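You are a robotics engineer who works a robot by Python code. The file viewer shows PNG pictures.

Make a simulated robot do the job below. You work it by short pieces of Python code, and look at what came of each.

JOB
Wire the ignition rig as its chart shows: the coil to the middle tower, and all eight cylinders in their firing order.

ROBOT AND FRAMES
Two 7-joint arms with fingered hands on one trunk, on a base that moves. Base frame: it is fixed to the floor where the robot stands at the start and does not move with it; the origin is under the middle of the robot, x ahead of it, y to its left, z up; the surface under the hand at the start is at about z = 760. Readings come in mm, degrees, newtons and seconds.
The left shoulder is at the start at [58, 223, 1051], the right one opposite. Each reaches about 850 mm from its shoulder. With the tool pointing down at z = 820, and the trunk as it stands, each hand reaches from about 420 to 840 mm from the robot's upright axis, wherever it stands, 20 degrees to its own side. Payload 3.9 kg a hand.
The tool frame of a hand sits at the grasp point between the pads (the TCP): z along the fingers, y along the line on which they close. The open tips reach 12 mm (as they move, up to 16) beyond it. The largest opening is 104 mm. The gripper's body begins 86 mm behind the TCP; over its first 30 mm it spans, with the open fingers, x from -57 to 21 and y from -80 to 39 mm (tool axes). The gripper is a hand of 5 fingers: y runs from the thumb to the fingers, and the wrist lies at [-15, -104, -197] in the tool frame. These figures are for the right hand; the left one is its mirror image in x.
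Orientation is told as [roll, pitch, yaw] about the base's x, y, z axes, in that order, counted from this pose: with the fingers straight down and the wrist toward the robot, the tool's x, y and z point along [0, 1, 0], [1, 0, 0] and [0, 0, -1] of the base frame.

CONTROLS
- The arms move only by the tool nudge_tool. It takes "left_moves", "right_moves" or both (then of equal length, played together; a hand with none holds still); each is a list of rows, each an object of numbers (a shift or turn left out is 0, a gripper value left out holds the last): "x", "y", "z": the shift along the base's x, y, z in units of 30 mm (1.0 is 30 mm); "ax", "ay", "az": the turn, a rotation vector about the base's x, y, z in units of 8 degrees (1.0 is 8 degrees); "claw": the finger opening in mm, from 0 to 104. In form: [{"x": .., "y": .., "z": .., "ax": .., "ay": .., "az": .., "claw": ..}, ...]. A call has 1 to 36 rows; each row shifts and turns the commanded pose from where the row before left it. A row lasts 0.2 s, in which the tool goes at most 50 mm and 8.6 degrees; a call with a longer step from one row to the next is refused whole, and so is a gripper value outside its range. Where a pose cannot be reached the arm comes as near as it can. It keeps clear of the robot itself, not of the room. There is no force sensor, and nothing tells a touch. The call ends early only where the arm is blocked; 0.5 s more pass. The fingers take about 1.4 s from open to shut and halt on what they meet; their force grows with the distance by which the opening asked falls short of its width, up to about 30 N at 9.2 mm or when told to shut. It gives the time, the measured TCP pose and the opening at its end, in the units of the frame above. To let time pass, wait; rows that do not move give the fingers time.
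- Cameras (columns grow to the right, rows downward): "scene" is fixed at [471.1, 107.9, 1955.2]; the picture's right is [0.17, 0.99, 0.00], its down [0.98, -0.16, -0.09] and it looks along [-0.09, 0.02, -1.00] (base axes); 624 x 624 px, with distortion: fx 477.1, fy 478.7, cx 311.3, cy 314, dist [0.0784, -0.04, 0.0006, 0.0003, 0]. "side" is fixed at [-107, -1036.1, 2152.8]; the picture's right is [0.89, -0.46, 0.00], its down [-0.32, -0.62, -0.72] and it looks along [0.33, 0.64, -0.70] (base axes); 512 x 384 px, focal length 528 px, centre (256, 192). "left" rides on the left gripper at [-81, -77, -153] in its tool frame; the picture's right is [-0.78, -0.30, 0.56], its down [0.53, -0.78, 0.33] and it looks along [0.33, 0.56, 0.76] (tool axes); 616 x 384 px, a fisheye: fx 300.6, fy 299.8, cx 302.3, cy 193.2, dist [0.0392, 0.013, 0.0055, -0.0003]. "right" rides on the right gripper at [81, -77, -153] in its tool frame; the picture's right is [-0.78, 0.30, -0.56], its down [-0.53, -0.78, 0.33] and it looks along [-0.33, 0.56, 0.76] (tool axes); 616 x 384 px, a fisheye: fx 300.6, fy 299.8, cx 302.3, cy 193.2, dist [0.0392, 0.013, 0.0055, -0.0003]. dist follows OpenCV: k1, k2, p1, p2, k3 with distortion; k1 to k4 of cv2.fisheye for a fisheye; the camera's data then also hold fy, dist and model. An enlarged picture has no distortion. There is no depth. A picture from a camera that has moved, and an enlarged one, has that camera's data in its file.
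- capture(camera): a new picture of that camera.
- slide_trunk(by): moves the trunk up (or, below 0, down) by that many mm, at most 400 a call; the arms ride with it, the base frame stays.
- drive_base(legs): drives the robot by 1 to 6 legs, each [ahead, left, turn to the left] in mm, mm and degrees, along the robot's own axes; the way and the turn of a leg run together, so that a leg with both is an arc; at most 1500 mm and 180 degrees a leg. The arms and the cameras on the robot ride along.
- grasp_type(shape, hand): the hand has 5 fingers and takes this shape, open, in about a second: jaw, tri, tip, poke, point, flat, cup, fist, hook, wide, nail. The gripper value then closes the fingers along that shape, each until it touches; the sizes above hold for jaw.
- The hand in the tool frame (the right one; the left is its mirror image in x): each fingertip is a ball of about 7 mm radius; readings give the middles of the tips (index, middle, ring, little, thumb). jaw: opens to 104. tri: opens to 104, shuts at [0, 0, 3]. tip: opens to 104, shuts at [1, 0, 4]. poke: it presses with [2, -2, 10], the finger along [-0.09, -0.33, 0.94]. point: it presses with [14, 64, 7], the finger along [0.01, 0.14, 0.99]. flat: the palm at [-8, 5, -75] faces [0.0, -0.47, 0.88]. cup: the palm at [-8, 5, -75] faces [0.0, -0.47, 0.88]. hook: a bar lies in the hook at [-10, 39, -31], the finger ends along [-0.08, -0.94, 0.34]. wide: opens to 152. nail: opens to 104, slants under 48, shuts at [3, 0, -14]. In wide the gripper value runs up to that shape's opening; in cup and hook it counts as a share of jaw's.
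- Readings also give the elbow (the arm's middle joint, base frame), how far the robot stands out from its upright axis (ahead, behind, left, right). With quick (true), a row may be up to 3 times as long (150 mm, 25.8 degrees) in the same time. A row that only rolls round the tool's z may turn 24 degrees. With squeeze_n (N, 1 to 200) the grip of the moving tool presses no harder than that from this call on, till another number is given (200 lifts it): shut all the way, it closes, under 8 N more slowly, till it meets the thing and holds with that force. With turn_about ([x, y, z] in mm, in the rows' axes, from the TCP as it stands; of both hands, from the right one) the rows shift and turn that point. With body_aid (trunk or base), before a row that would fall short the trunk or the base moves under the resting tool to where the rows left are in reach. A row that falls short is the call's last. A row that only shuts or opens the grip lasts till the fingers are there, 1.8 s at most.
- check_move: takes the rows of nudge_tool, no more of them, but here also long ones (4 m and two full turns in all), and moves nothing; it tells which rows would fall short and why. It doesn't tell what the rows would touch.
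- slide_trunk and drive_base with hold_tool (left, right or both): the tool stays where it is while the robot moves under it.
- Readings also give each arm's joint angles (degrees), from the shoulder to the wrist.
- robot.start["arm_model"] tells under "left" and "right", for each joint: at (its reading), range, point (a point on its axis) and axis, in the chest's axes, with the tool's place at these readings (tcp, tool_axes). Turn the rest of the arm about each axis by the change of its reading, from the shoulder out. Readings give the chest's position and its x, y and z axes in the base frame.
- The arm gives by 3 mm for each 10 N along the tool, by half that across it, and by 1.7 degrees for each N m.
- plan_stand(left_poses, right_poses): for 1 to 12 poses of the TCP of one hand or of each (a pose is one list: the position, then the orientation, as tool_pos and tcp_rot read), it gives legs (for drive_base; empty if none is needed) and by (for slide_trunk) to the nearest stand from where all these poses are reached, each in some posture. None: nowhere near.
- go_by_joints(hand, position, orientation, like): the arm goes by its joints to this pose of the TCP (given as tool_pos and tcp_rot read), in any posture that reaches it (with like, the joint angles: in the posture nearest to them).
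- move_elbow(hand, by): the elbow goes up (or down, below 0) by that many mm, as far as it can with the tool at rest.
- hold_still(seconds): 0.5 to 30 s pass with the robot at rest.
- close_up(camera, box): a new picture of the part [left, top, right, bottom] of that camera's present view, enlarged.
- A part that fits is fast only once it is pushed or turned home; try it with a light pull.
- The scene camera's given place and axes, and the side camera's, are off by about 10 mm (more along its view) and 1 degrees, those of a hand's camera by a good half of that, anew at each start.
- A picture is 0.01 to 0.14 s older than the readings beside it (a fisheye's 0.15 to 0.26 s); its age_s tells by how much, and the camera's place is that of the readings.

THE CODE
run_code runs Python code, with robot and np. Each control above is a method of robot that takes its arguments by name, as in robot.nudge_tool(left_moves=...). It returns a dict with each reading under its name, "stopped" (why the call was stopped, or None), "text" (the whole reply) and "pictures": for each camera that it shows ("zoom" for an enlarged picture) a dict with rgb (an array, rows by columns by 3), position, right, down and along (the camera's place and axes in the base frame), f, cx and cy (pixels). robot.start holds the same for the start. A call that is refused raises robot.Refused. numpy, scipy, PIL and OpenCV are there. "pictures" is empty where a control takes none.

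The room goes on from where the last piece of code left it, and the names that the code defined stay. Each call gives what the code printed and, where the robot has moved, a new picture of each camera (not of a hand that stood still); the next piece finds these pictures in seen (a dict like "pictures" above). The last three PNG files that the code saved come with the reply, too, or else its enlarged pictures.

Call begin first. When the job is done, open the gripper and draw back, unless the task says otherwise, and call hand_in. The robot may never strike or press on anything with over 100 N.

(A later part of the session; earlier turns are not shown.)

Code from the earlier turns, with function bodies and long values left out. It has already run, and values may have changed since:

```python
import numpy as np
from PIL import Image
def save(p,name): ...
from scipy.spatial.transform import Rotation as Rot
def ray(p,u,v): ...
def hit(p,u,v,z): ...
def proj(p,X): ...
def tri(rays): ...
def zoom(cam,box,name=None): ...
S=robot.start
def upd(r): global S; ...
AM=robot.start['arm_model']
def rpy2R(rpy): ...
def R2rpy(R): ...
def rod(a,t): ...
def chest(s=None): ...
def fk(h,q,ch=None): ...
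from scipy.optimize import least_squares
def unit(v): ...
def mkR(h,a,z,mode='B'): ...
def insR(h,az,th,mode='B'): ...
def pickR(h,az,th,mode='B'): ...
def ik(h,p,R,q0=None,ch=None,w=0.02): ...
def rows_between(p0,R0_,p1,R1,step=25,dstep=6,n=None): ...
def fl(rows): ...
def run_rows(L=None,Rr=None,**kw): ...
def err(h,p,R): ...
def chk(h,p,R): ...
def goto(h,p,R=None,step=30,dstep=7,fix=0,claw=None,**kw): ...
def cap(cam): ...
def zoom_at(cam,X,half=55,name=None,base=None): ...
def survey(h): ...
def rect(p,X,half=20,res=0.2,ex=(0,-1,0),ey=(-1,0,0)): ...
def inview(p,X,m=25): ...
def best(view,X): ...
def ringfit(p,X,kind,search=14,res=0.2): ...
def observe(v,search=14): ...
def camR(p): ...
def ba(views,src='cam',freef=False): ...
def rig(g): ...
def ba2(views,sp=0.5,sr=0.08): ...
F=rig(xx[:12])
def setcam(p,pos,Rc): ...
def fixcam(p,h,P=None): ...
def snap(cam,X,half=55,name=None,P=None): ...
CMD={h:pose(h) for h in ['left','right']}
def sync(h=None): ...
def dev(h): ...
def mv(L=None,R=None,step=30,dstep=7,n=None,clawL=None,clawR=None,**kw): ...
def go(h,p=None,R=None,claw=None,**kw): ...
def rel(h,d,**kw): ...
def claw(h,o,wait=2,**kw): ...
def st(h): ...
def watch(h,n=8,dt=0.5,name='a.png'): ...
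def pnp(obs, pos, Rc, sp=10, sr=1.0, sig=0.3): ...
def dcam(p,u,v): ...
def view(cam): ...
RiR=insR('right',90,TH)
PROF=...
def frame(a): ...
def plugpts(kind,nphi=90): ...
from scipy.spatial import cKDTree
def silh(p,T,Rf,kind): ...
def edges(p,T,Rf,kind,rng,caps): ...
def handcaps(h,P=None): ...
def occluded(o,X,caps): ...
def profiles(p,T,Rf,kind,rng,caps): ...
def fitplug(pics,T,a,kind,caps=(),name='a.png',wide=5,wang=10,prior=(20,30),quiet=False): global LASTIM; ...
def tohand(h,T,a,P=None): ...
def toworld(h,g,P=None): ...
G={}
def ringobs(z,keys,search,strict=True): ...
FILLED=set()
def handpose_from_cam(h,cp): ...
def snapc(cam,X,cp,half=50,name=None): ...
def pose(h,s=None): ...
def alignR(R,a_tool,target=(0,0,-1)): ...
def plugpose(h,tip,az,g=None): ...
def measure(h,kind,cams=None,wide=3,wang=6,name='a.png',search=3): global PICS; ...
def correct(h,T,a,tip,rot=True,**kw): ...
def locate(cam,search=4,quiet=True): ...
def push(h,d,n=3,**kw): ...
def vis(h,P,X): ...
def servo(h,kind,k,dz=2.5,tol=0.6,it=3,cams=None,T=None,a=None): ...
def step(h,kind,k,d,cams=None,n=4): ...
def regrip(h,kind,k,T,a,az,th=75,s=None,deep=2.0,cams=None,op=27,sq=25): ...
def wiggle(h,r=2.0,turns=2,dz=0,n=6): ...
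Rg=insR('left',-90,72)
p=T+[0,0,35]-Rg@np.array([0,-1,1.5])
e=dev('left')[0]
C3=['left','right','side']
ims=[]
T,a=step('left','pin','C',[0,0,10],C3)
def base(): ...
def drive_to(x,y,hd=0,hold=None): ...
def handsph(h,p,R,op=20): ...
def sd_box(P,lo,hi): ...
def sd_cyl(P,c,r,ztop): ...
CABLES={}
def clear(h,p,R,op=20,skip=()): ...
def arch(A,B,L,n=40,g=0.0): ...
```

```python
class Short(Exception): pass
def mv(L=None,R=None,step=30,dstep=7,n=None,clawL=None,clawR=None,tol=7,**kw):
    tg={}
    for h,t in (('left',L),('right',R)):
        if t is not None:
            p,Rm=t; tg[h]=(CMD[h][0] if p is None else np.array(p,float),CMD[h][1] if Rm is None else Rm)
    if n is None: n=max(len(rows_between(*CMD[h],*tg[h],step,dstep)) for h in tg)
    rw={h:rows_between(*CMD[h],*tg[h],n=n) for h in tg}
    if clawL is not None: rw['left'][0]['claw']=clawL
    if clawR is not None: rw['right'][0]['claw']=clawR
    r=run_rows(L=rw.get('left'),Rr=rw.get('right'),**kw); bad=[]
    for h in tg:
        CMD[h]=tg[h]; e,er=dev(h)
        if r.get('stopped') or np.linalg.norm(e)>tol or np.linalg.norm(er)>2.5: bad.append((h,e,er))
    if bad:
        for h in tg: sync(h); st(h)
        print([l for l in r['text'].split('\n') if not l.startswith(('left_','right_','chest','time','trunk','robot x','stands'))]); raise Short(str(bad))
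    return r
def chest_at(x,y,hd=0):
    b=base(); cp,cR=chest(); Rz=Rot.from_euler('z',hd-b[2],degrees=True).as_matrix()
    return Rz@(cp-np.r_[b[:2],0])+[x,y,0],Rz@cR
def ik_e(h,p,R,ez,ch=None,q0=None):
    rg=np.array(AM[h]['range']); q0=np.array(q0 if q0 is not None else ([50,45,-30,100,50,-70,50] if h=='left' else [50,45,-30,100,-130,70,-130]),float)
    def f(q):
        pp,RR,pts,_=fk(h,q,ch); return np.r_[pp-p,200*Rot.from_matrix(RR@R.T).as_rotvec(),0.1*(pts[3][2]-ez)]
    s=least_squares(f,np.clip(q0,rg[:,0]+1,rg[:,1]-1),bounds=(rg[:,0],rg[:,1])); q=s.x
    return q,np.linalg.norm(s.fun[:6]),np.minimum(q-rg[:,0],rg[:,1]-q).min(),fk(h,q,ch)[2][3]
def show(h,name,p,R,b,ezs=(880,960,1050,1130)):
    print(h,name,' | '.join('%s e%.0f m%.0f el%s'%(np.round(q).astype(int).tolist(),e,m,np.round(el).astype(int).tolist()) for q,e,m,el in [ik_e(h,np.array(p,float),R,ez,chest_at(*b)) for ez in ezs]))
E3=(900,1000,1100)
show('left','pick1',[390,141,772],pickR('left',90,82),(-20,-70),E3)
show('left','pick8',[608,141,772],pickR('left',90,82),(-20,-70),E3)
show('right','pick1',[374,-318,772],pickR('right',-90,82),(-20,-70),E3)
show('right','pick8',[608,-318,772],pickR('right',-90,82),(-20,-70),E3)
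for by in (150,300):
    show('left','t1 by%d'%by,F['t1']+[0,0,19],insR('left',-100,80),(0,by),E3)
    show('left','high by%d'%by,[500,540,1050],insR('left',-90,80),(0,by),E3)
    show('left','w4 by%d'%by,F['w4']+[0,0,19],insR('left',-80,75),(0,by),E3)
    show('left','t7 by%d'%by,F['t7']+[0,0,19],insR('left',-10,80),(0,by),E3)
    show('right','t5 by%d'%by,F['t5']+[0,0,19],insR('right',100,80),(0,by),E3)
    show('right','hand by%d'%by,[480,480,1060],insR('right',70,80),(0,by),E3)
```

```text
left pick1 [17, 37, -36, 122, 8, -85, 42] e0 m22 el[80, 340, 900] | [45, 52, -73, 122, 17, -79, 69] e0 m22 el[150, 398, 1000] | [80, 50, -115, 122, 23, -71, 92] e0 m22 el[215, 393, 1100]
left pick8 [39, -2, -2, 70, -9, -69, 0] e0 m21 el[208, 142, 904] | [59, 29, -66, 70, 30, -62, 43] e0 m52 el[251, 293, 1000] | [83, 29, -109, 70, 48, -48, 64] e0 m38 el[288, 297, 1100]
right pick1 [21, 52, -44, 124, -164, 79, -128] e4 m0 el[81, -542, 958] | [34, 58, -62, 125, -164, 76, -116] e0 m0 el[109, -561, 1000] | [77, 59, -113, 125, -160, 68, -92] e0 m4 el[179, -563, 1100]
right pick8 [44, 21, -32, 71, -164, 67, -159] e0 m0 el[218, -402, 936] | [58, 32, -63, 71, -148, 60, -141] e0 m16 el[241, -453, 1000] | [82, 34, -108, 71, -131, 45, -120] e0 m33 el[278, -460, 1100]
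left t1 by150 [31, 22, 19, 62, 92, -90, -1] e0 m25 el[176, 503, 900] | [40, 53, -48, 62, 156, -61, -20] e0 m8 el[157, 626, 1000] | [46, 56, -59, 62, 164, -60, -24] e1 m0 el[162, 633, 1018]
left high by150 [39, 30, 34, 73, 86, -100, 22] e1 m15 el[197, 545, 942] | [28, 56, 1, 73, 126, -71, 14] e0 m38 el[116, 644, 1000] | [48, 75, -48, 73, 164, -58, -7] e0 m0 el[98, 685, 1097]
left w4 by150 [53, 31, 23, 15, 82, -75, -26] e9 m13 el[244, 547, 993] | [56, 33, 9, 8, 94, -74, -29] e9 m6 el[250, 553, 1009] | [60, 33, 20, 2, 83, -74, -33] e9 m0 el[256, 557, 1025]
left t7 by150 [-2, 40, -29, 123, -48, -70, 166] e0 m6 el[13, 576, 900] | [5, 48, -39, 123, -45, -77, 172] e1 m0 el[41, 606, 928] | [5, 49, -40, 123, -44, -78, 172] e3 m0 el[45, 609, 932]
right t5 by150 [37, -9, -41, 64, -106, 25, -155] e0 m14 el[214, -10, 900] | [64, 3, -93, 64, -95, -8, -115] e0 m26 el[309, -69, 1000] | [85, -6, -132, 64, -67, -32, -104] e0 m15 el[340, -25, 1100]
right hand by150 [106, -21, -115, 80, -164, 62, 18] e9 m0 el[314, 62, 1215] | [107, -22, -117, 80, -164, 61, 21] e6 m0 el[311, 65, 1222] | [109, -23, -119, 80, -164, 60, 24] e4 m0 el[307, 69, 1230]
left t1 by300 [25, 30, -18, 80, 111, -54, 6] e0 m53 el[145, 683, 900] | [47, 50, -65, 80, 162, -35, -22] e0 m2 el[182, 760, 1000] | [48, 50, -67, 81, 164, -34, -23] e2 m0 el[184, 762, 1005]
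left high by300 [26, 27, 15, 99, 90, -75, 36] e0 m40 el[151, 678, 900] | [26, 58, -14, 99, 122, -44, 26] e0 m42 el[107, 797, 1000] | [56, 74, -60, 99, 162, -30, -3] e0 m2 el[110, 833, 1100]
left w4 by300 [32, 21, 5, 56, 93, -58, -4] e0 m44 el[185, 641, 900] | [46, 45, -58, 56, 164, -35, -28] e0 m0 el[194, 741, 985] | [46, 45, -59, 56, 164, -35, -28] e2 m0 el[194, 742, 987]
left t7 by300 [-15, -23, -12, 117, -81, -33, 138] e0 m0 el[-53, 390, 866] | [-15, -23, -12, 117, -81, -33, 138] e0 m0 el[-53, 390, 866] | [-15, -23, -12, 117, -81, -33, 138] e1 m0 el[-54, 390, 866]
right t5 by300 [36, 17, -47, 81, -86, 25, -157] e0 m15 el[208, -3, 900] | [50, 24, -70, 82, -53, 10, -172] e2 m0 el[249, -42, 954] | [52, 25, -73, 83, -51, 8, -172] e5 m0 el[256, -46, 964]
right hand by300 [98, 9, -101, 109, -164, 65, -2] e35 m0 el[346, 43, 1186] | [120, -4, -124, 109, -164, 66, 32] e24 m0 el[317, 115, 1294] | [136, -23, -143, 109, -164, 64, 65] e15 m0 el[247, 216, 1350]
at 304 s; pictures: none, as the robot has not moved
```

```python
QN=[50,45,-30,100,50,-70,50]
def ik_e(h,p,R,ez,ch=None,q0=None):
    rg=np.array(AM[h]['range']).copy(); rg[5]=[-115,-5]; best=None
    def f(q):
        pp,RR,pts,_=fk(h,q,ch); return np.r_[pp-p,200*Rot.from_matrix(RR@R.T).as_rotvec(),0.1*(pts[3][2]-ez)]
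    for q0 in ([q0] if q0 is not None else [QN,[20,30,-20,110,-40,-60,140],[30,30,-20,80,110,-50,0]]):
        s=least_squares(f,np.clip(np.array(q0,float),rg[:,0]+1,rg[:,1]-1),bounds=(rg[:,0],rg[:,1]))
        if best is None or s.cost<best.cost-1e-3: best=s
        if s.cost<0.01: break
    q=best.x
    return q,np.linalg.norm(best.fun[:6]),np.minimum(q-rg[:,0],rg[:,1]-q).min(),fk(h,q,ch)[2][3]
def gbj(h,p,R,ez=950):
    q,e,m,el=ik_e(h,np.array(p,float),R,ez); print('like',np.round(q),'e',round(e,1),'margin',round(m))
    r=upd(robot.go_by_joints(hand=h,position=[float(x) for x in p],orientation=[float(x) for x in R2rpy(R)],like=[float(x) for x in q])); CMD[h]=(np.array(p,float),R); st(h)
    if np.linalg.norm(dev(h)[0])>7: sync(h); raise Short(r['text'])
show('right','t5',F['t5']+[0,0,19],insR('right',100,80),(0,300),E3)
show('right','hand',[370,430,1080],insR('right',80,80),(-60,300),E3)
show('left','hand',[370,430,1080],insR('left',-90,80),(-60,300),E3)
show('right','obs',[450,250,960],insR('right',90,80),(0,300),E3)
show('left','t7',F['t7']+[0,0,19],insR('left',-10,80),(-80,50),(800,880,960))
go('left',[430,141,1000],rpy2R([-53,0,0]))
gbj('left',[440,141,980],pickR('left',90,82),1020)
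go('right',[450,-250,1050],rpy2R([20,0,0]))
gbj('right',[450,-300,1020],pickR('right',-90,82),1020)
```

```text
right t5 [36, 17, -47, 81, 94, -25, 24] e0 m20 el[208, -3, 900] | [55, 26, -78, 81, 164, -8, -24] e1 m0 el[263, -48, 975] | [56, 26, -79, 82, 164, -7, -23] e2 m0 el[266, -49, 979]
right hand [38, 9, -48, 124, 8, -60, 111] e0 m20 el[161, 38, 900] | [61, 23, -70, 124, 3, -57, 143] e0 m20 el[228, -32, 1000] | [82, 26, -91, 124, -1, -57, 168] e0 m4 el[259, -48, 1100]
left hand [18, 34, 2, 125, 81, -58, 60] e0 m19 el[51, 704, 900] | [23, 59, -17, 125, 91, -31, 62] e0 m19 el[37, 800, 1000] | [53, 75, -57, 125, 112, -10, 50] e0 m5 el[44, 834, 1100]
right obs [17, 36, -25, 115, 73, -31, 53] e0 m26 el[103, -110, 900] | [40, 54, -60, 115, 48, -6, 94] e0 m1 el[153, -180, 1000] | [52, 57, -74, 116, -25, -5, 172] e2 m0 el[171, -189, 1035]
left t7 [5, 1, 20, 106, -16, -28, 99] e0 m23 el[-28, 284, 831] | [1, 33, -7, 106, -37, -45, 153] e0 m19 el[-48, 447, 880] | [8, 49, -25, 106, -36, -56, 172] e0 m0 el[-25, 515, 939]
left cmd [455.  170.2 984.9] [-53.5  -0.2  -0.1] dev [-0. -0. -0.] [-0. -0. -0.] open 26.2 tips [-9.7, 20.9, 3.9] [-0.1, -21.9, 3.2] q [130, 72, -147, 111, -21, 14, 174] elb [104, 469, 1209]
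['left hand out of reach, approached as far as the arm can: row 1 (row 1: joint 3, 7 at its end (1 is at the shoulder); short by 18.0 mm and 1.0 degrees)', "left joints allow a turn about the tool's z of: [350.0, 0.0]"]
Traceback (most recent call last):
  File "code58", line 22, in <module>
    go('left',[430,141,1000],rpy2R([-53,0,0]))
    ~~^^^^^^^^^^^^^^^^^^^^^^^^^^^^^^^^^^^^^^^^
  File "code19", line 24, in go
    return mv(**({'L':(p,R),'clawL':claw} if h=='left' else {'R':(p,R),'clawR':claw}),**kw)
  File "code57", line 18, in mv
    print([l for l in r['text'].split('\n') if not l.startswith(('left_','right_','chest','time','trunk','robot x','stands'))]); raise Short(str(bad))
                                                                                                                                 ^^^^^^^^^^^^^^^^^^^^^
Short: [('left', array([ 25. ,  29.2, -15.1]), array([-0.5, -0.2, -0.1]))]
at 305 s; pictures: scene, side
```

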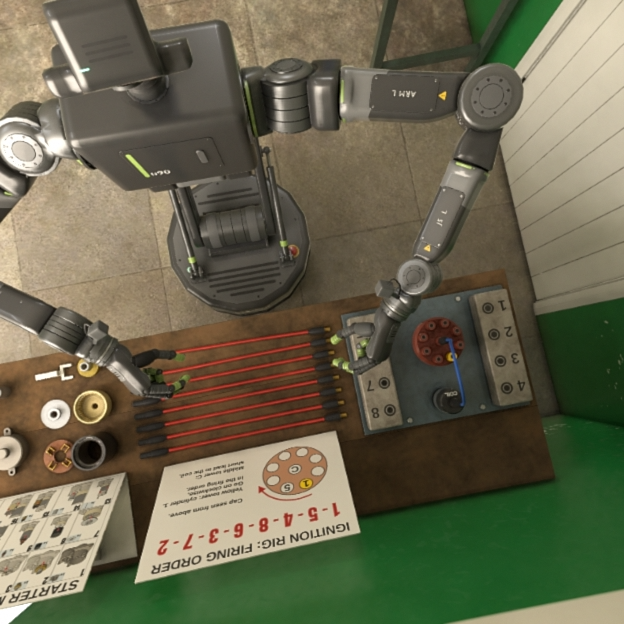

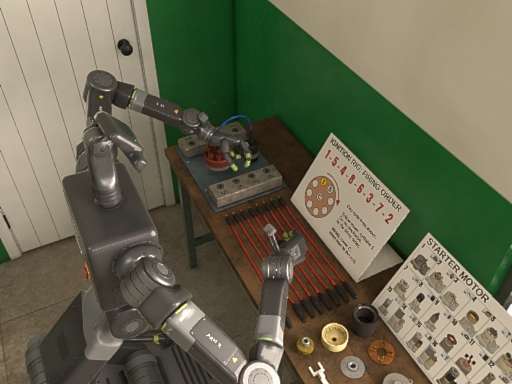

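```python
def jprev(h,q1):
    q0=np.array(S[h+'_joint angles']); out=[]
    for t in np.linspace(0,1,15):
        p,R,pts,_=fk(h,q0+(q1-q0)*t); out.append((clear(h,p,R)[0],p))
    w=min(out,key=lambda o:o[0][1]); return w[0],w[1].round()
def gbj(h,p,R,ez=950,minc=20):
    q,e,m,el=ik_e(h,np.array(p,float),R,ez); c=jprev(h,q); print('like',np.round(q),'e',round(e,1),'margin',round(m),'clear',c)
    if c[0][1]<minc or e>2: raise Short('preview')
    r=upd(robot.go_by_joints(hand=h,position=[float(x) for x in p],orientation=[float(x) for x in R2rpy(R)],like=[float(x) for x in q])); CMD[h]=(np.array(p,float),R); st(h)
    if np.linalg.norm(dev(h)[0])>7: sync(h); raise Short(r['text'])
gbj('left',[440,141,980],pickR('left',90,82),1020)
go('right',[450,-250,1050],rpy2R([20,0,0]))
gbj('right',[450,-300,1020],pickR('right',-90,82),1020)
zoom('side',[170,90,290,180],'a.png')
```

```text
like [  58.   41.  -43.  124.   39. -109.   49.] e 0.0 margin 6 clear (('cabb', 126.1), array([454., 169., 987.]))
left cmd [440. 141. 980.] [ 8.  0. -0.] dev [-0.6 -0.6  1.2] [-0.1  0.1  0.1] open 26.1 tips [-9.7, 20.9, 3.9] [-0.1, -21.9, 3.2] q [61, 43, -48, 124, 42, -107, 52] elb [224, 376, 1040]
like [  58.   39.  -32.  120.   40. -113.   39.] e 0.0 margin 2 clear (('table', 246.9), array([ 450., -300., 1020.]))
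right cmd [ 450. -300. 1020.] [-8.  0.  0.] dev [ 0.1  1.  -1.3] [-0.1  0.  -0.1] open 28.2 tips [9.0, 20.6, 3.7] [-0.2, -22.3, 2.8] q [62, 44, -39, 121, 45, -109, 44] elb [223, -504, 1044]
at 316 s; pictures: scene, right, left, side, a.png
```

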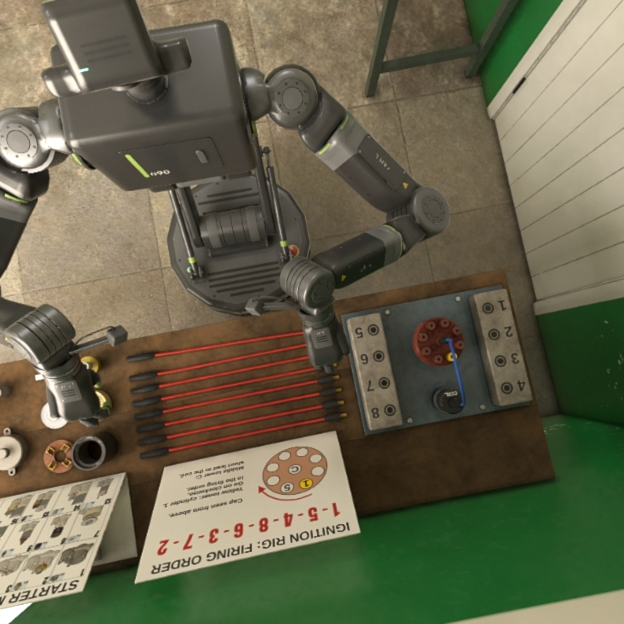

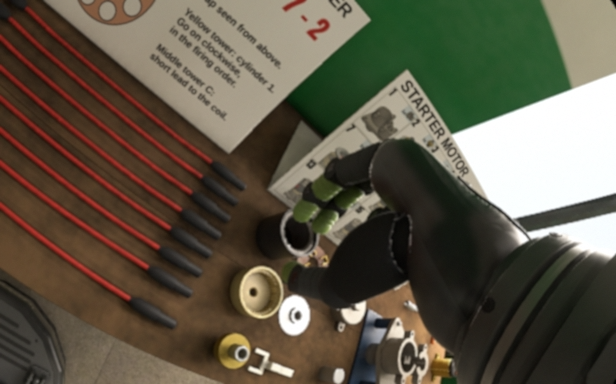

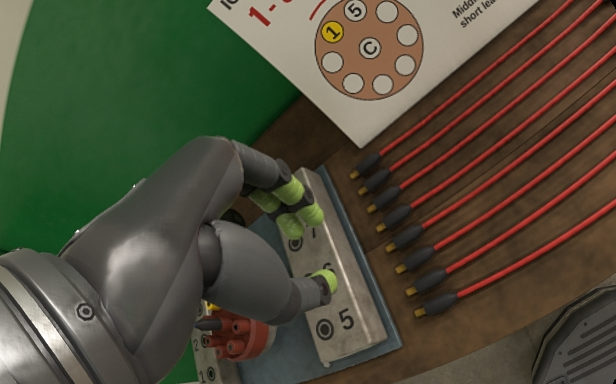

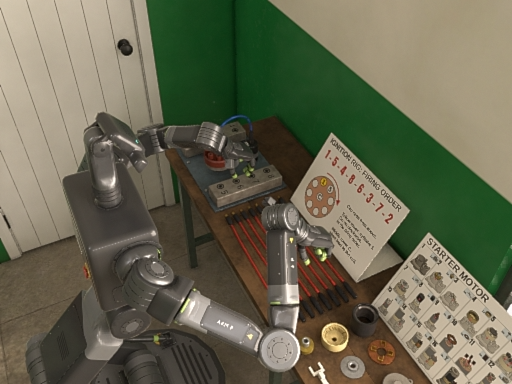

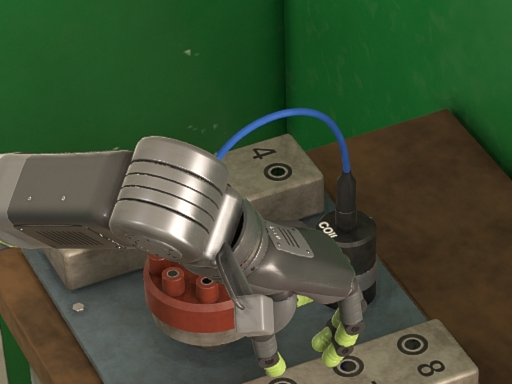

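```python
TZ=769.0
def see_table(h,kind,T,a,wide=5,half=55):
    c=T-a*(PROF[kind]['L']+12); z=snap(h,c,half)
    T,a=fitplug([z],T,a,kind,caps=handcaps(h),name=None,wide=wide,wang=6,prior=(6,6),quiet=True)
    o=z['position']; J=T-a*(PROF[kind]['L']+40)
    T2=o+(T-o)*(TZ-o[2])/(T[2]-o[2]); J2=o+(J-o)*(TZ-o[2])/(J[2]-o[2]); a2=unit(T2-J2)
    print(h,'plug',T,np.round(a,3).tolist(),'-> on table',T2,np.round(a2,3).tolist()); return T2,a2
def pickpose(h,T,a,s,th=82,z=768.3):
    R=pickR(h,np.degrees(np.arctan2(a[1],a[0])),th); gp=T-a*s; gp[2]=z
    return gp-R@np.array([0,-0.5,3.6]),R
def hover_pick(ends):
    # ends: {h:(kind,T,a,s)}
    tg={h:pickpose(h,*e[1:]) for h,e in ends.items()}
    mv(**{h[0].upper():(tg[h][0]+[0,0,60],tg[h][1]) for h in tg},**{'claw'+h[0].upper():26 for h in tg},step=25)
    upd(robot.hold_still(seconds=0.5)); ims=[]; out={}
    for h,(kind,T,a,s) in ends.items():
        T,a=see_table(h,kind,np.array(T,float),unit(a)); ims.append(LASTIM); out[h]=(kind,T,a,s); st(h)
    Image.fromarray(np.hstack(ims)).save('a.png'); return out
E=hover_pick({'left':('pin',np.array([391,175,TZ]),np.array([0,1,0.]),32),'right':('stub',np.array([374,-333,TZ]),np.array([0,-1,0.]),15)})
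```

```text
left plug [394.6 171.1 770.2] [0.1, 0.986, -0.133] -> on table [395.1 171.8 769. ] [0.055, 0.998, 0.0]
left cmd [391.5 142.5 831.9] [ 8.  0. -0.] dev [-0.4 -1.2  1.3] [-0.1  0.1  0.1] open 24.7 tips [-9.5, 19.3, 4.4] [-0.3, -21.2, 3.3] q [40, 49, -56, 129, 22, -91, 60] elb [150, 398, 983]
right plug [ 374.5 -330.   770.1] [0.002, -0.996, -0.089] -> on table [ 375.  -330.6  769. ] [-0.036, -0.999, 0.0]
right cmd [ 374.5 -317.5  831.9] [-8.  0.  0.] dev [ 0.6 -0.3  2.2] [-0.1 -0.1 -0.1] open 26.4 tips [8.1, 20.0, 3.7] [-0.3, -20.8, 3.4] q [33, 59, -50, 132, 24, -84, 57] elb [102, -555, 1004]
at 319 s; pictures: scene, right, left, side, a.png
```

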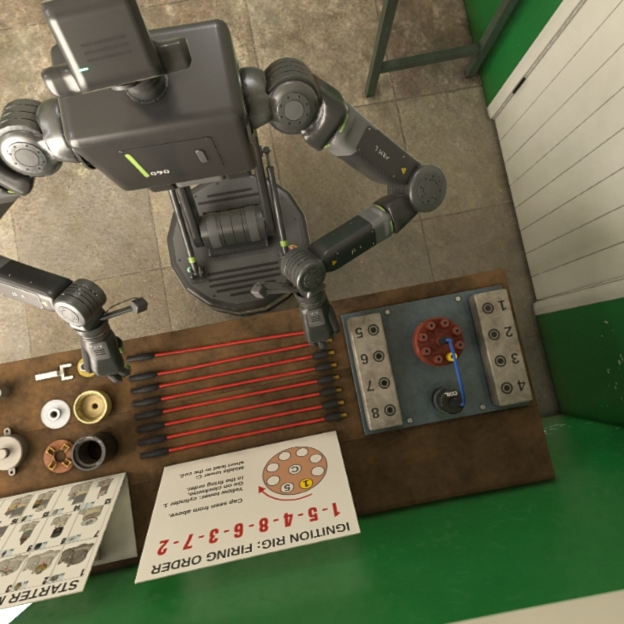

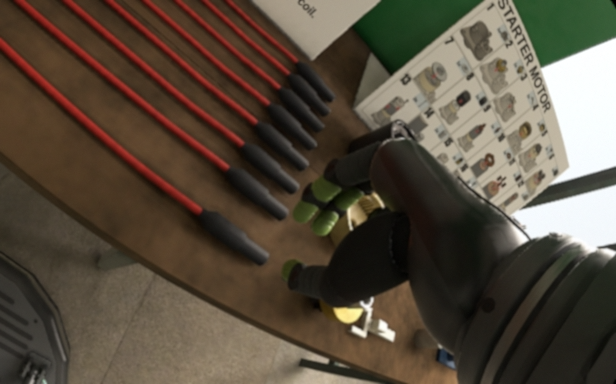

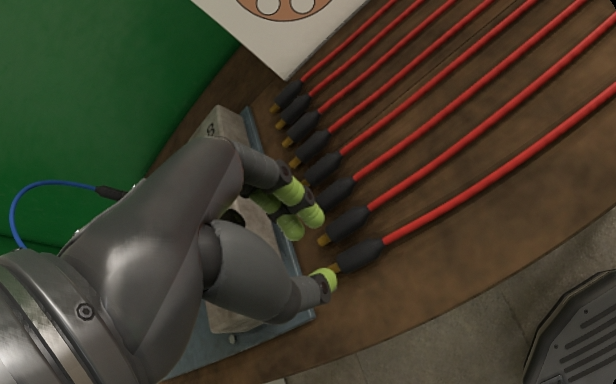

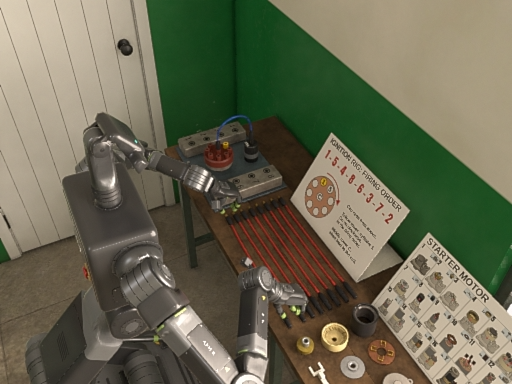

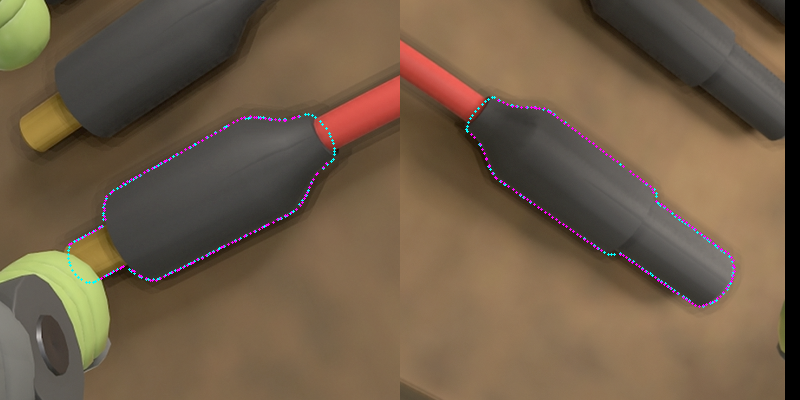

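```python
def do_pick(E,sq=18):
    tg={h:pickpose(h,*e[1:]) for h,e in E.items()}
    mv(**{h[0].upper():(tg[h][0]+[0,0,18],tg[h][1]) for h in tg},step=15)
    for h in tg:
        e=dev(h)[0]; tg[h]=(tg[h][0]-[0.5*e[0],0.5*e[1],1.2],tg[h][1])
    mv(**{h[0].upper():tg[h] for h in tg},step=5)
    for h in tg: st(h); G[h]=tohand(h,E[h][1],E[h][2])
    upd(robot.nudge_tool(**{h+'_moves':[{'claw':0.},{'x':0.}] for h in tg},squeeze_n=sq))
    mv(**{h[0].upper():(tg[h][0]+[0,0,30],None) for h in tg},step=8); upd(robot.hold_still(seconds=0.5))
    ims=[]
    for h in tg: st(h); inhand(h,E[h][0]); ims.append(LASTIM)
    Image.fromarray(np.hstack(ims)).save('a.png')
def gripinfo(h):
    T,a=G[h]; c=np.array([0,-1,3.6]); s=(T-c)@a; q=T-a*s-c
    return 's=%.1f out=%.1f side=%.1f theta=%.0f'%(s,q@unit(np.array([0,0,1.])-a*a[2]),q[1],np.degrees(np.arccos(a[2])))
def inhand(h,kind,others=(),wide=3):
    P=pose(h); T,a=toworld(h,G[h],P); c=T-a*(PROF[kind]['L']+12)
    pics=[snap(k,c,43 if k=='side' else 52) for k in [h]+list(others)]
    T,a=fitplug(pics,T,a,kind,caps=handcaps(h,P),name=None,wide=wide,wang=6,prior=(3,5) if not others else (20,30),quiet=True); G[h]=tohand(h,T,a,P); print('  in hand',h,G[h][0],np.round(G[h][1],3).tolist(),gripinfo(h)); return T,a
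do_pick(E)
```

```text
left cmd [395.4 138.9 783.2] [ 8.1 -1.4 -3.2] dev [-0. -0. -0.] [-0. -0. -0.] open 25.5 tips [-7.4, 15.8, 3.1] [-0.3, -21.2, 3.3] q [34, 49, -59, 123, 14, -81, 59] elb [136, 394, 967]
right cmd [ 375.7 -313.7  773.5] [-8.  -0.4 -2.1] dev [-0. -0. -0.] [-0. -0. -0.] open 26.5 tips [8.1, 20.0, 3.7] [-0.3, -20.8, 3.4] q [27, 54, -53, 125, 14, -79, 60] elb [98, -546, 978]
["left joints allow a turn about the tool's z of: [240.0, -80.0]", "right joints allow a turn about the tool's z of: [50.0, -240.0]"]
Traceback (most recent call last):
  File "code61", line 21, in <module>
    do_pick(E)
    ~~~~~~~^^^
  File "code61", line 7, in do_pick
    mv(**{h[0].upper():tg[h] for h in tg},step=5)
    ~~^^^^^^^^^^^^^^^^^^^^^^^^^^^^^^^^^^^^^^^^^^^
  File "code57", line 18, in mv
    print([l for l in r['text'].split('\n') if not l.startswith(('left_','right_','chest','time','trunk','robot x','stands'))]); raise Short(str(bad))
                                                                                                                                 ^^^^^^^^^^^^^^^^^^^^^
Short: [('left', array([ 1.6, -0.5, 12.5]), array([ 0. , -1.4, -0. ]))]
at 321 s; pictures: scene, right, left, side
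```

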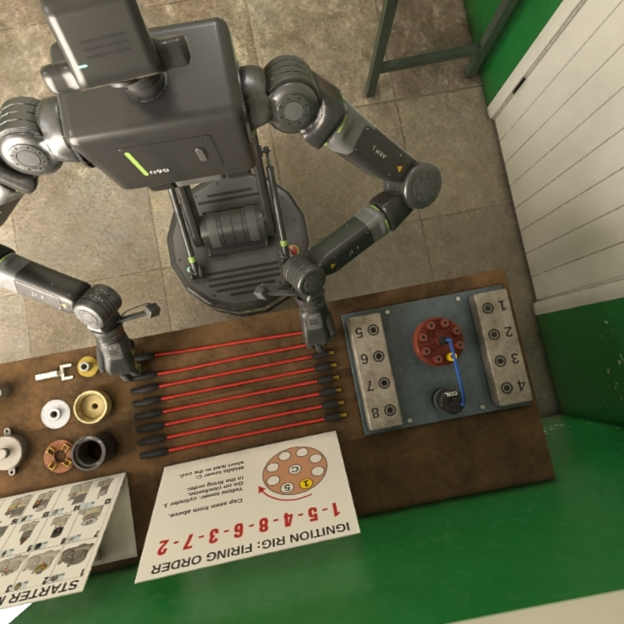

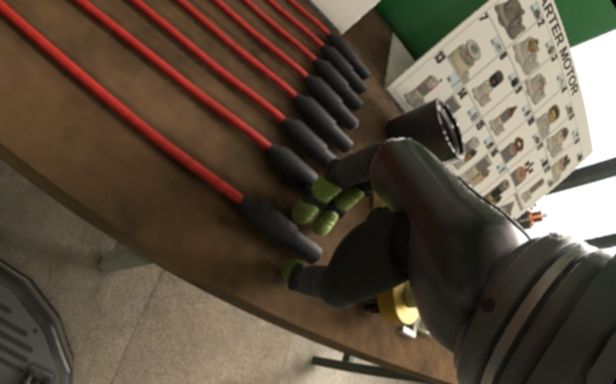

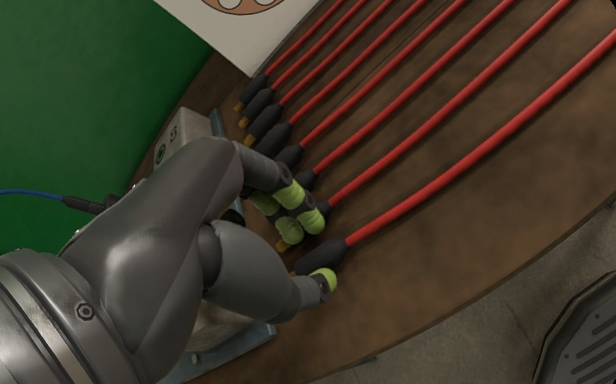

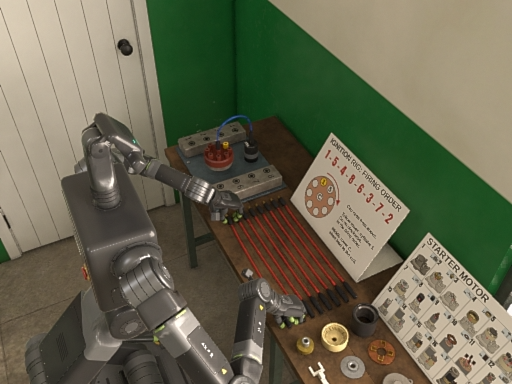

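```python
CMD['left']=(CMD['left'][0]-np.array([1.6,-0.5,12.5]),pickpose('left',*E['left'][1:])[1])
CMD['right']=(CMD['right'][0]-np.array([0,0,2.5]),pickpose('right',*E['right'][1:])[1])
def mv(L=None,R=None,step=30,dstep=7,n=None,clawL=None,clawR=None,tol=7,**kw):
    tg={}
    for h,t in (('left',L),('right',R)):
        if t is not None:
            p,Rm=t; tg[h]=(CMD[h][0] if p is None else np.array(p,float),CMD[h][1] if Rm is None else Rm)
    if n is None: n=max(len(rows_between(*CMD[h],*tg[h],step,dstep)) for h in tg)
    rw={h:rows_between(*CMD[h],*tg[h],n=n) for h in tg}
    if clawL is not None: rw['left'][0]['claw']=clawL
    if clawR is not None: rw['right'][0]['claw']=clawR
    r=run_rows(L=rw.get('left'),Rr=rw.get('right'),**kw); bad=[]
    short=bool(r.get('stopped')) or 'out of reach' in r['text'] or 'short' in r['text']
    for h in tg:
        CMD[h]=tg[h]; e,er=dev(h)
        if short or np.linalg.norm(e)>tol or np.linalg.norm(er)>2.5: bad.append((h,e,er))
    if bad:
        for h in tg:
            st(h)
            if short: sync(h)
        print([l for l in r['text'].split('\n') if not l.startswith(('left_','right_','chest','time','trunk','robot x','stands'))]); raise Short(str(bad))
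    return r
go('left',CMD['left'][0]+[-12,0,70],step=15); upd(robot.hold_still(seconds=0.5)); st('left'); st('right')
T,a=see_table('left','pin',E['left'][1],E['left'][2]); E['left']=('pin',T,a,32); Image.fromarray(LASTIM).save('a.png')
z=snap('left',[405,145,TZ],70); Image.fromarray(rect(z,[405,145,TZ],45,0.15)[0]).save('b.png')
```

```text
left cmd [381.8 139.4 840.7] [ 8.   0.  -3.2] dev [-1.8  0.1  0.8] [ 0.   0.1 -0.2] open 25.5 tips [-8.1, 20.3, 4.9] [-0.3, -21.2, 3.3] q [40, 50, -56, 131, 23, -90, 58] elb [148, 400, 991]
right cmd [ 375.7 -313.7  771. ] [-8.   0.  -2.1] dev [0.1 0.1 2.6] [-0.  -0.3 -0.1] open 26.0 tips [9.1, 19.6, 3.6] [-0.3, -20.8, 3.4] q [27, 55, -53, 125, 15, -79, 60] elb [96, -544, 982]
left plug [392.  172.8 770.2] [0.095, 0.991, -0.099] -> on table [392.5 173.5 769. ] [0.056, 0.998, 0.0]
at 323 s; pictures: scene, left, side, a.png, b.png
```

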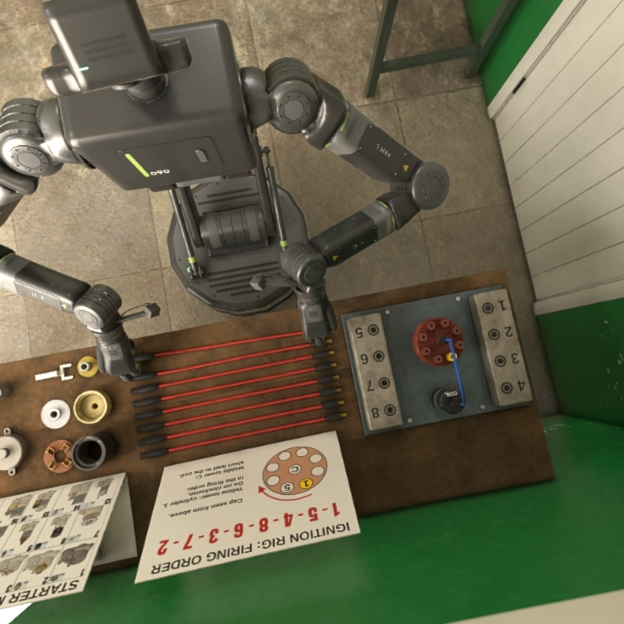

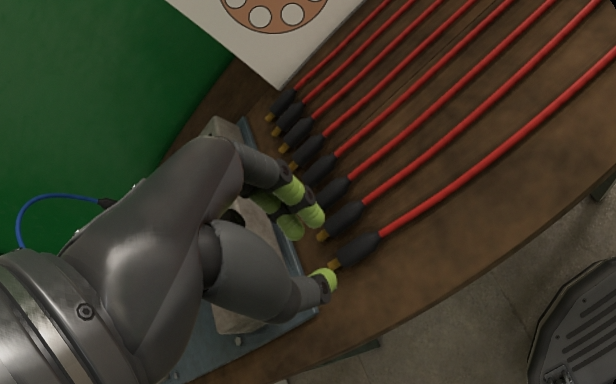

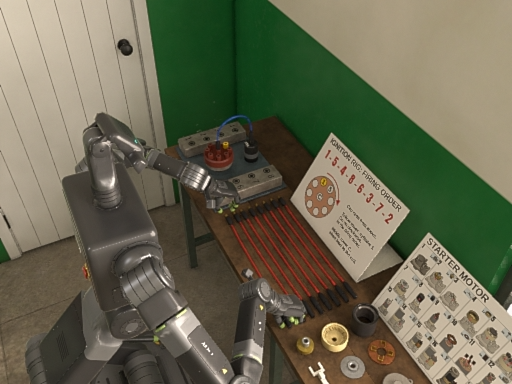

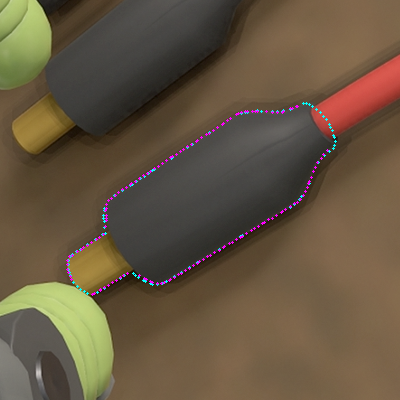

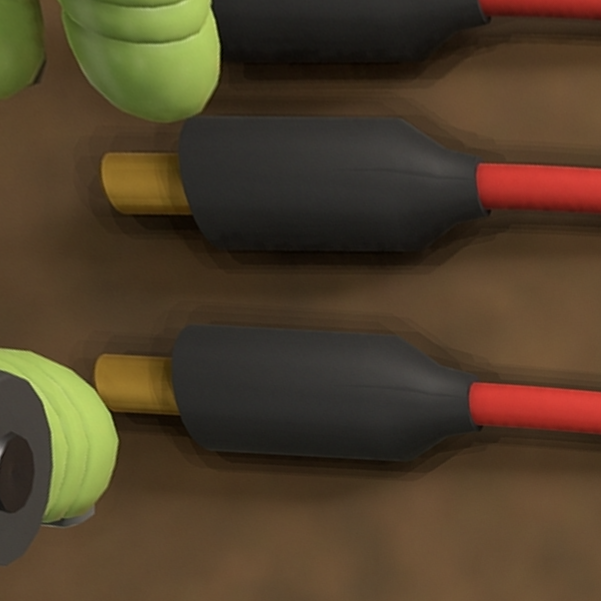

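```python
def do_pick(E,sq=18,sweep=('left','right'),skip=()):
    tg={h:pickpose(h,*e[1:]) for h,e in E.items()}; act=[h for h in tg if h not in skip]
    def at(h,dy,dz): return (tg[h][0]+tg[h][1][:,1]*(dy if h in sweep else 0)+[0,0,dz]+cor.get(h,0),tg[h][1])
    cor={}
    mv(**{h[0].upper():at(h,-6.5,22) for h in act},step=15)
    for h in act: e=dev(h)[0]; cor[h]=-np.array([0.5*e[0],0.5*e[1],1.0])
    mv(**{h[0].upper():at(h,-6.5,8.5) for h in act},step=5)
    mv(**{h[0].upper():at(h,-15,1.5) for h in act},step=3)
    mv(**{h[0].upper():at(h,-17,0) for h in act},step=2)
    for h in tg: st(h); G[h]=tohand(h,E[h][1]+(tg[h][1][:,1]*-17 if h in sweep else 0),E[h][2])
    upd(robot.nudge_tool(**{h+'_moves':[{'claw':0.},{'x':0.}] for h in tg},squeeze_n=sq))
    mv(**{h[0].upper():(CMD[h][0]+[0,0,30],None) for h in tg},step=8); upd(robot.hold_still(seconds=0.5))
    ims=[]
    for h in tg: st(h); inhand(h,E[h][0]); ims.append(LASTIM)
    Image.fromarray(np.hstack(ims)).save('a.png')
do_pick(E,sweep=('left',),skip=('right',))
```

```text
left cmd [377.3 142.4 772.4] [ 8.   0.  -3.2] dev [4.8 0.7 6.1] [-0.3 -1.2 -0.1] open 26.6 tips [-8.9, 21.5, 4.1] [-0.3, -21.2, 3.3] q [33, 51, -60, 126, 14, -81, 61] elb [129, 402, 973]
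["left joints allow a turn about the tool's z of: [240.0, -80.0]"]
Traceback (most recent call last):
  File "code63", line 17, in <module>
    do_pick(E,sweep=('left',),skip=('right',))
    ~~~~~~~^^^^^^^^^^^^^^^^^^^^^^^^^^^^^^^^^^^
  File "code63", line 9, in do_pick
    mv(**{h[0].upper():at(h,-15,1.5) for h in act},step=3)
    ~~^^^^^^^^^^^^^^^^^^^^^^^^^^^^^^^^^^^^^^^^^^^^^^^^^^^^
  File "code62", line 22, in mv
    print([l for l in r['text'].split('\n') if not l.startswith(('left_','right_','chest','time','trunk','robot x','stands'))]); raise Short(str(bad))
                                                                                                                                 ^^^^^^^^^^^^^^^^^^^^^
Short: [('left', array([4.8, 0.7, 6.1]), array([-0.3, -1.2, -0.1]))]
at 328 s; pictures: scene, left, side
```

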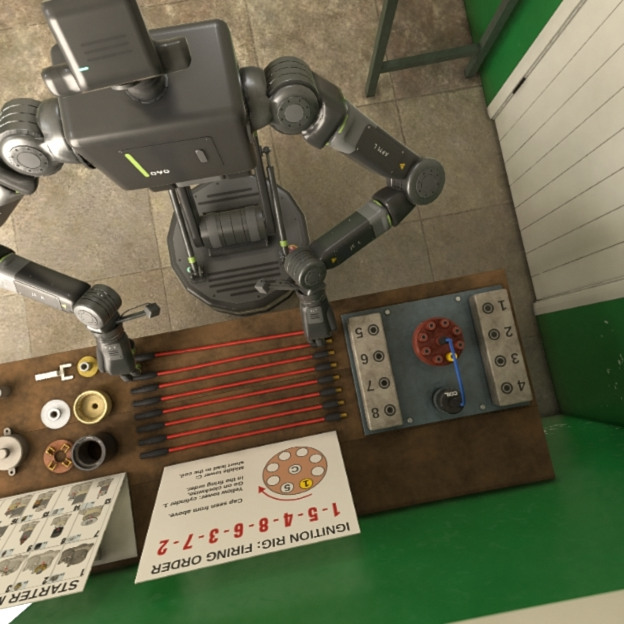

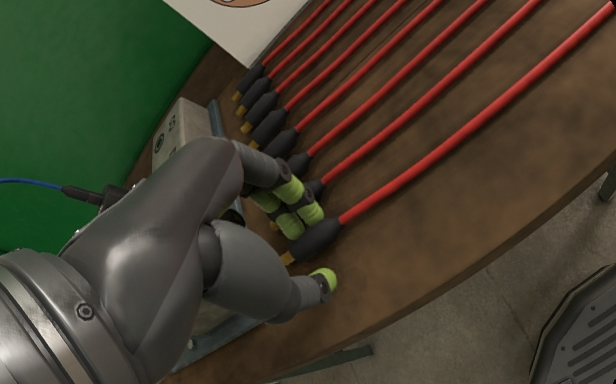

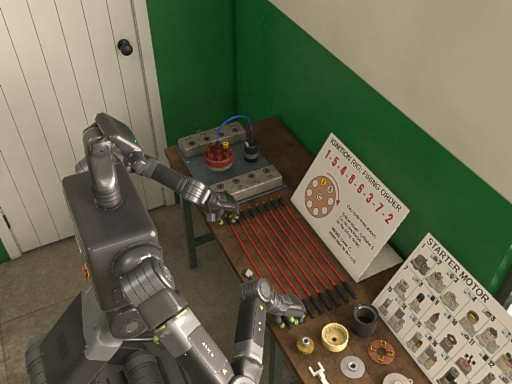

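```python
z=snap('left',[391,145,TZ],55,'b.png')
push('left',[3,0,5.5],n=2)
push('left',[-16,0,0],n=6); st('left')
z=snap('left',[385,145,TZ],55,'c.png')
T,a=see_table('left','pin',E['left'][1]+[-12,0,0],E['left'][2],wide=7); Image.fromarray(LASTIM).save('a.png')
```

```text
left cmd [364.3 142.4 777.9] [ 8.   0.  -3.2] dev [ 0.6 -0.8  0.7] [-0.1 -0.2  0. ] open 26.2 tips [-8.7, 21.0, 4.3] [-0.3, -21.2, 3.3] q [32, 52, -60, 128, 13, -82, 62] elb [122, 405, 972]
left plug [370.2 172.7 768.2] [0.014, 0.995, -0.096] -> on table [369.7 172.  769. ] [-0.044, 0.999, 0.0]
at 330 s; pictures: scene, left, side, b.png, c.png, a.png
```

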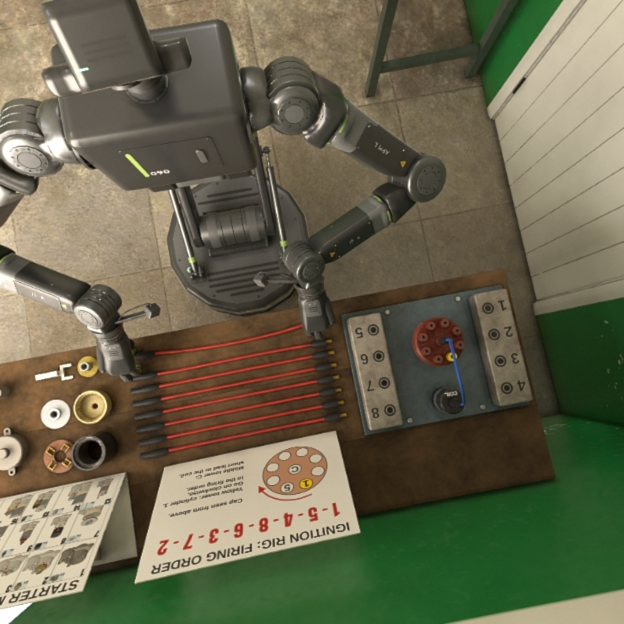

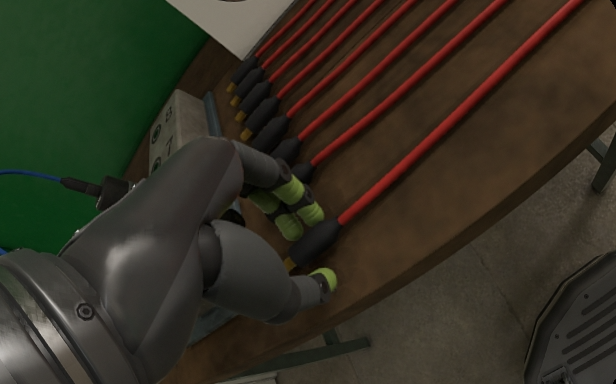

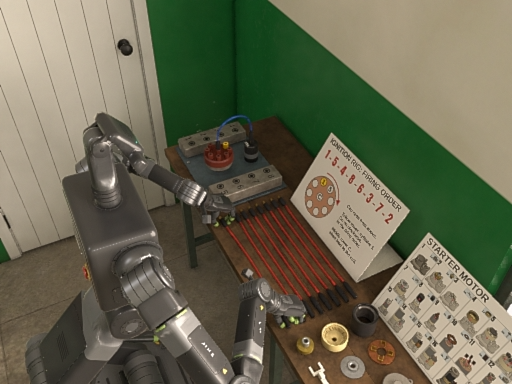

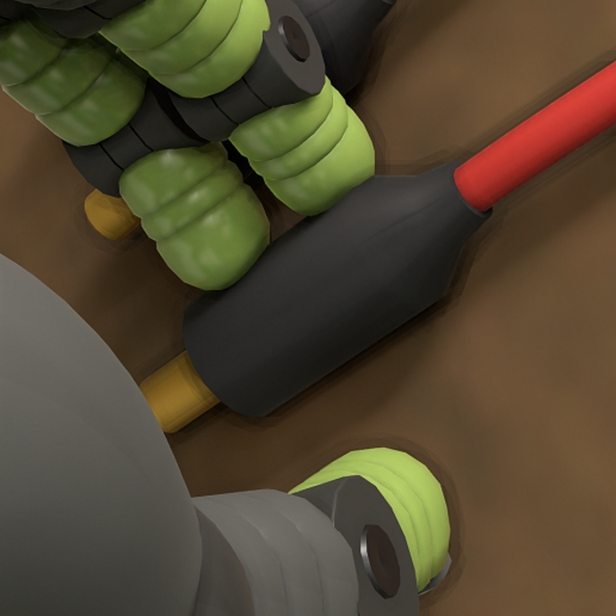

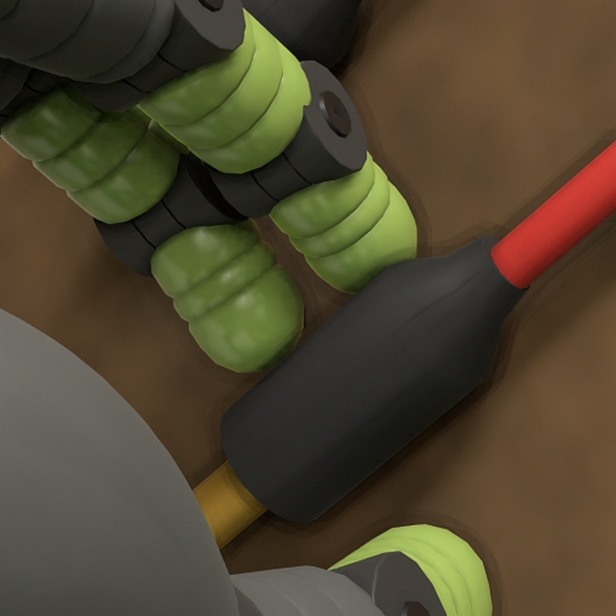

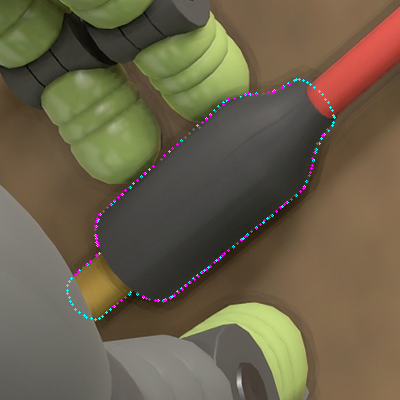

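```python
def sweep(E,hs):
    tg={h:pickpose(h,*E[h][1:]) for h in hs}; cor={h:np.zeros(3) for h in hs}
    def at(h,dy,dz): return (tg[h][0]+tg[h][1][:,1]*dy+[0,0,dz]+cor[h],tg[h][1])
    mv(**{h[0].upper():at(h,-5.5,22) for h in hs},step=15)
    for h in hs: e=dev(h)[0]; cor[h]=-np.array([0.6*e[0],0.6*e[1],0.6*e[2]])
    mv(**{h[0].upper():at(h,-5.5,6.5 if E[h][3]>PROF[E[h][0]]['L'] else 4.5) for h in hs},step=5)
    mv(**{h[0].upper():(CMD[h][0]-tg[h][1][:,1]*21,None) for h in hs},step=3); upd(robot.hold_still(seconds=0.5)); ims=[]
    for h in hs:
        kind,T,a,s=E[h]; T,a=see_table(h,kind,T-tg[h][1][:,1]*20.5,a,wide=7); E[h]=(kind,T,a,s); ims.append(LASTIM); st(h)
    Image.fromarray(np.hstack(ims)).save('b.png')
def do_pick(E,sq=18,skip=()):
    tg={h:pickpose(h,*e[1:]) for h,e in E.items()}; act=[h for h in tg if h not in skip]
    mv(**{h[0].upper():(tg[h][0]+[0,0,7],tg[h][1]) for h in act},step=5,dstep=3)
    for h in act: e=dev(h)[0]; tg[h]=(tg[h][0]-[0.5*e[0],0.5*e[1],1.2],tg[h][1])
    mv(**{h[0].upper():tg[h] for h in act},step=3)
    for h in tg: st(h); G[h]=tohand(h,E[h][1],E[h][2])
    upd(robot.nudge_tool(**{h+'_moves':[{'claw':0.},{'x':0.}] for h in tg},squeeze_n=sq))
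    mv(**{h[0].upper():(CMD[h][0]+[0,0,30],None) for h in tg},step=8); upd(robot.hold_still(seconds=0.5))
    ims=[]
    for h in tg: st(h); inhand(h,E[h][0]); ims.append(LASTIM)
    Image.fromarray(np.hstack(ims)).save('a.png')
E['left']=('pin',T,a,32)
do_pick(E,skip=('right',))
```

```text
left cmd [372.2 139.7 770.7] [8.  0.  2.5] dev [1.9 0.1 1.6] [-0.2 -0.3  0.1] open 25.9 tips [-8.4, 18.9, 3.8] [-0.3, -21.2, 3.3] q [32, 48, -60, 126, 11, -86, 65] elb [126, 393, 958]
right cmd [ 375.7 -313.7  771. ] [-8.   0.  -2.1] dev [ 0.2 -0.3  3.8] [ 0.2 -0.4 -0.1] open 24.9 tips [9.1, 20.4, 5.1] [-0.3, -20.8, 3.4] q [27, 55, -53, 125, 14, -79, 60] elb [96, -544, 982]
left cmd [372.2 139.7 800.7] [8.  0.  2.5] dev [ 0.2  1.6 -1.8] [-0.3 -0.  -0. ] open 10.6 tips [-9.4, 14.4, 4.2] [-0.7, -13.0, 3.4] q [34, 48, -58, 129, 15, -90, 64] elb [134, 394, 966]
  in hand left [32.1 -0.4 10.3] [0.977, 0.025, 0.214] s=32.8 out=-0.3 side=-0.3 theta=78
right cmd [ 375.7 -313.7  801. ] [-8.   0.  -2.1] dev [ 2.4 -0.7 -1.2] [-0.  -0.1 -0. ] open 6.7 tips [8.9, 8.8, 4.6] [0.1, -13.4, 3.4] q [29, 56, -51, 128, 19, -82, 59] elb [100, -545, 985]
  in hand right [-16.   -1.3   5.2] [-0.988, 0.066, 0.142] s=16.0 out=-0.7 side=-1.4 theta=82
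at 336 s; pictures: scene, right, left, side, a.png
```

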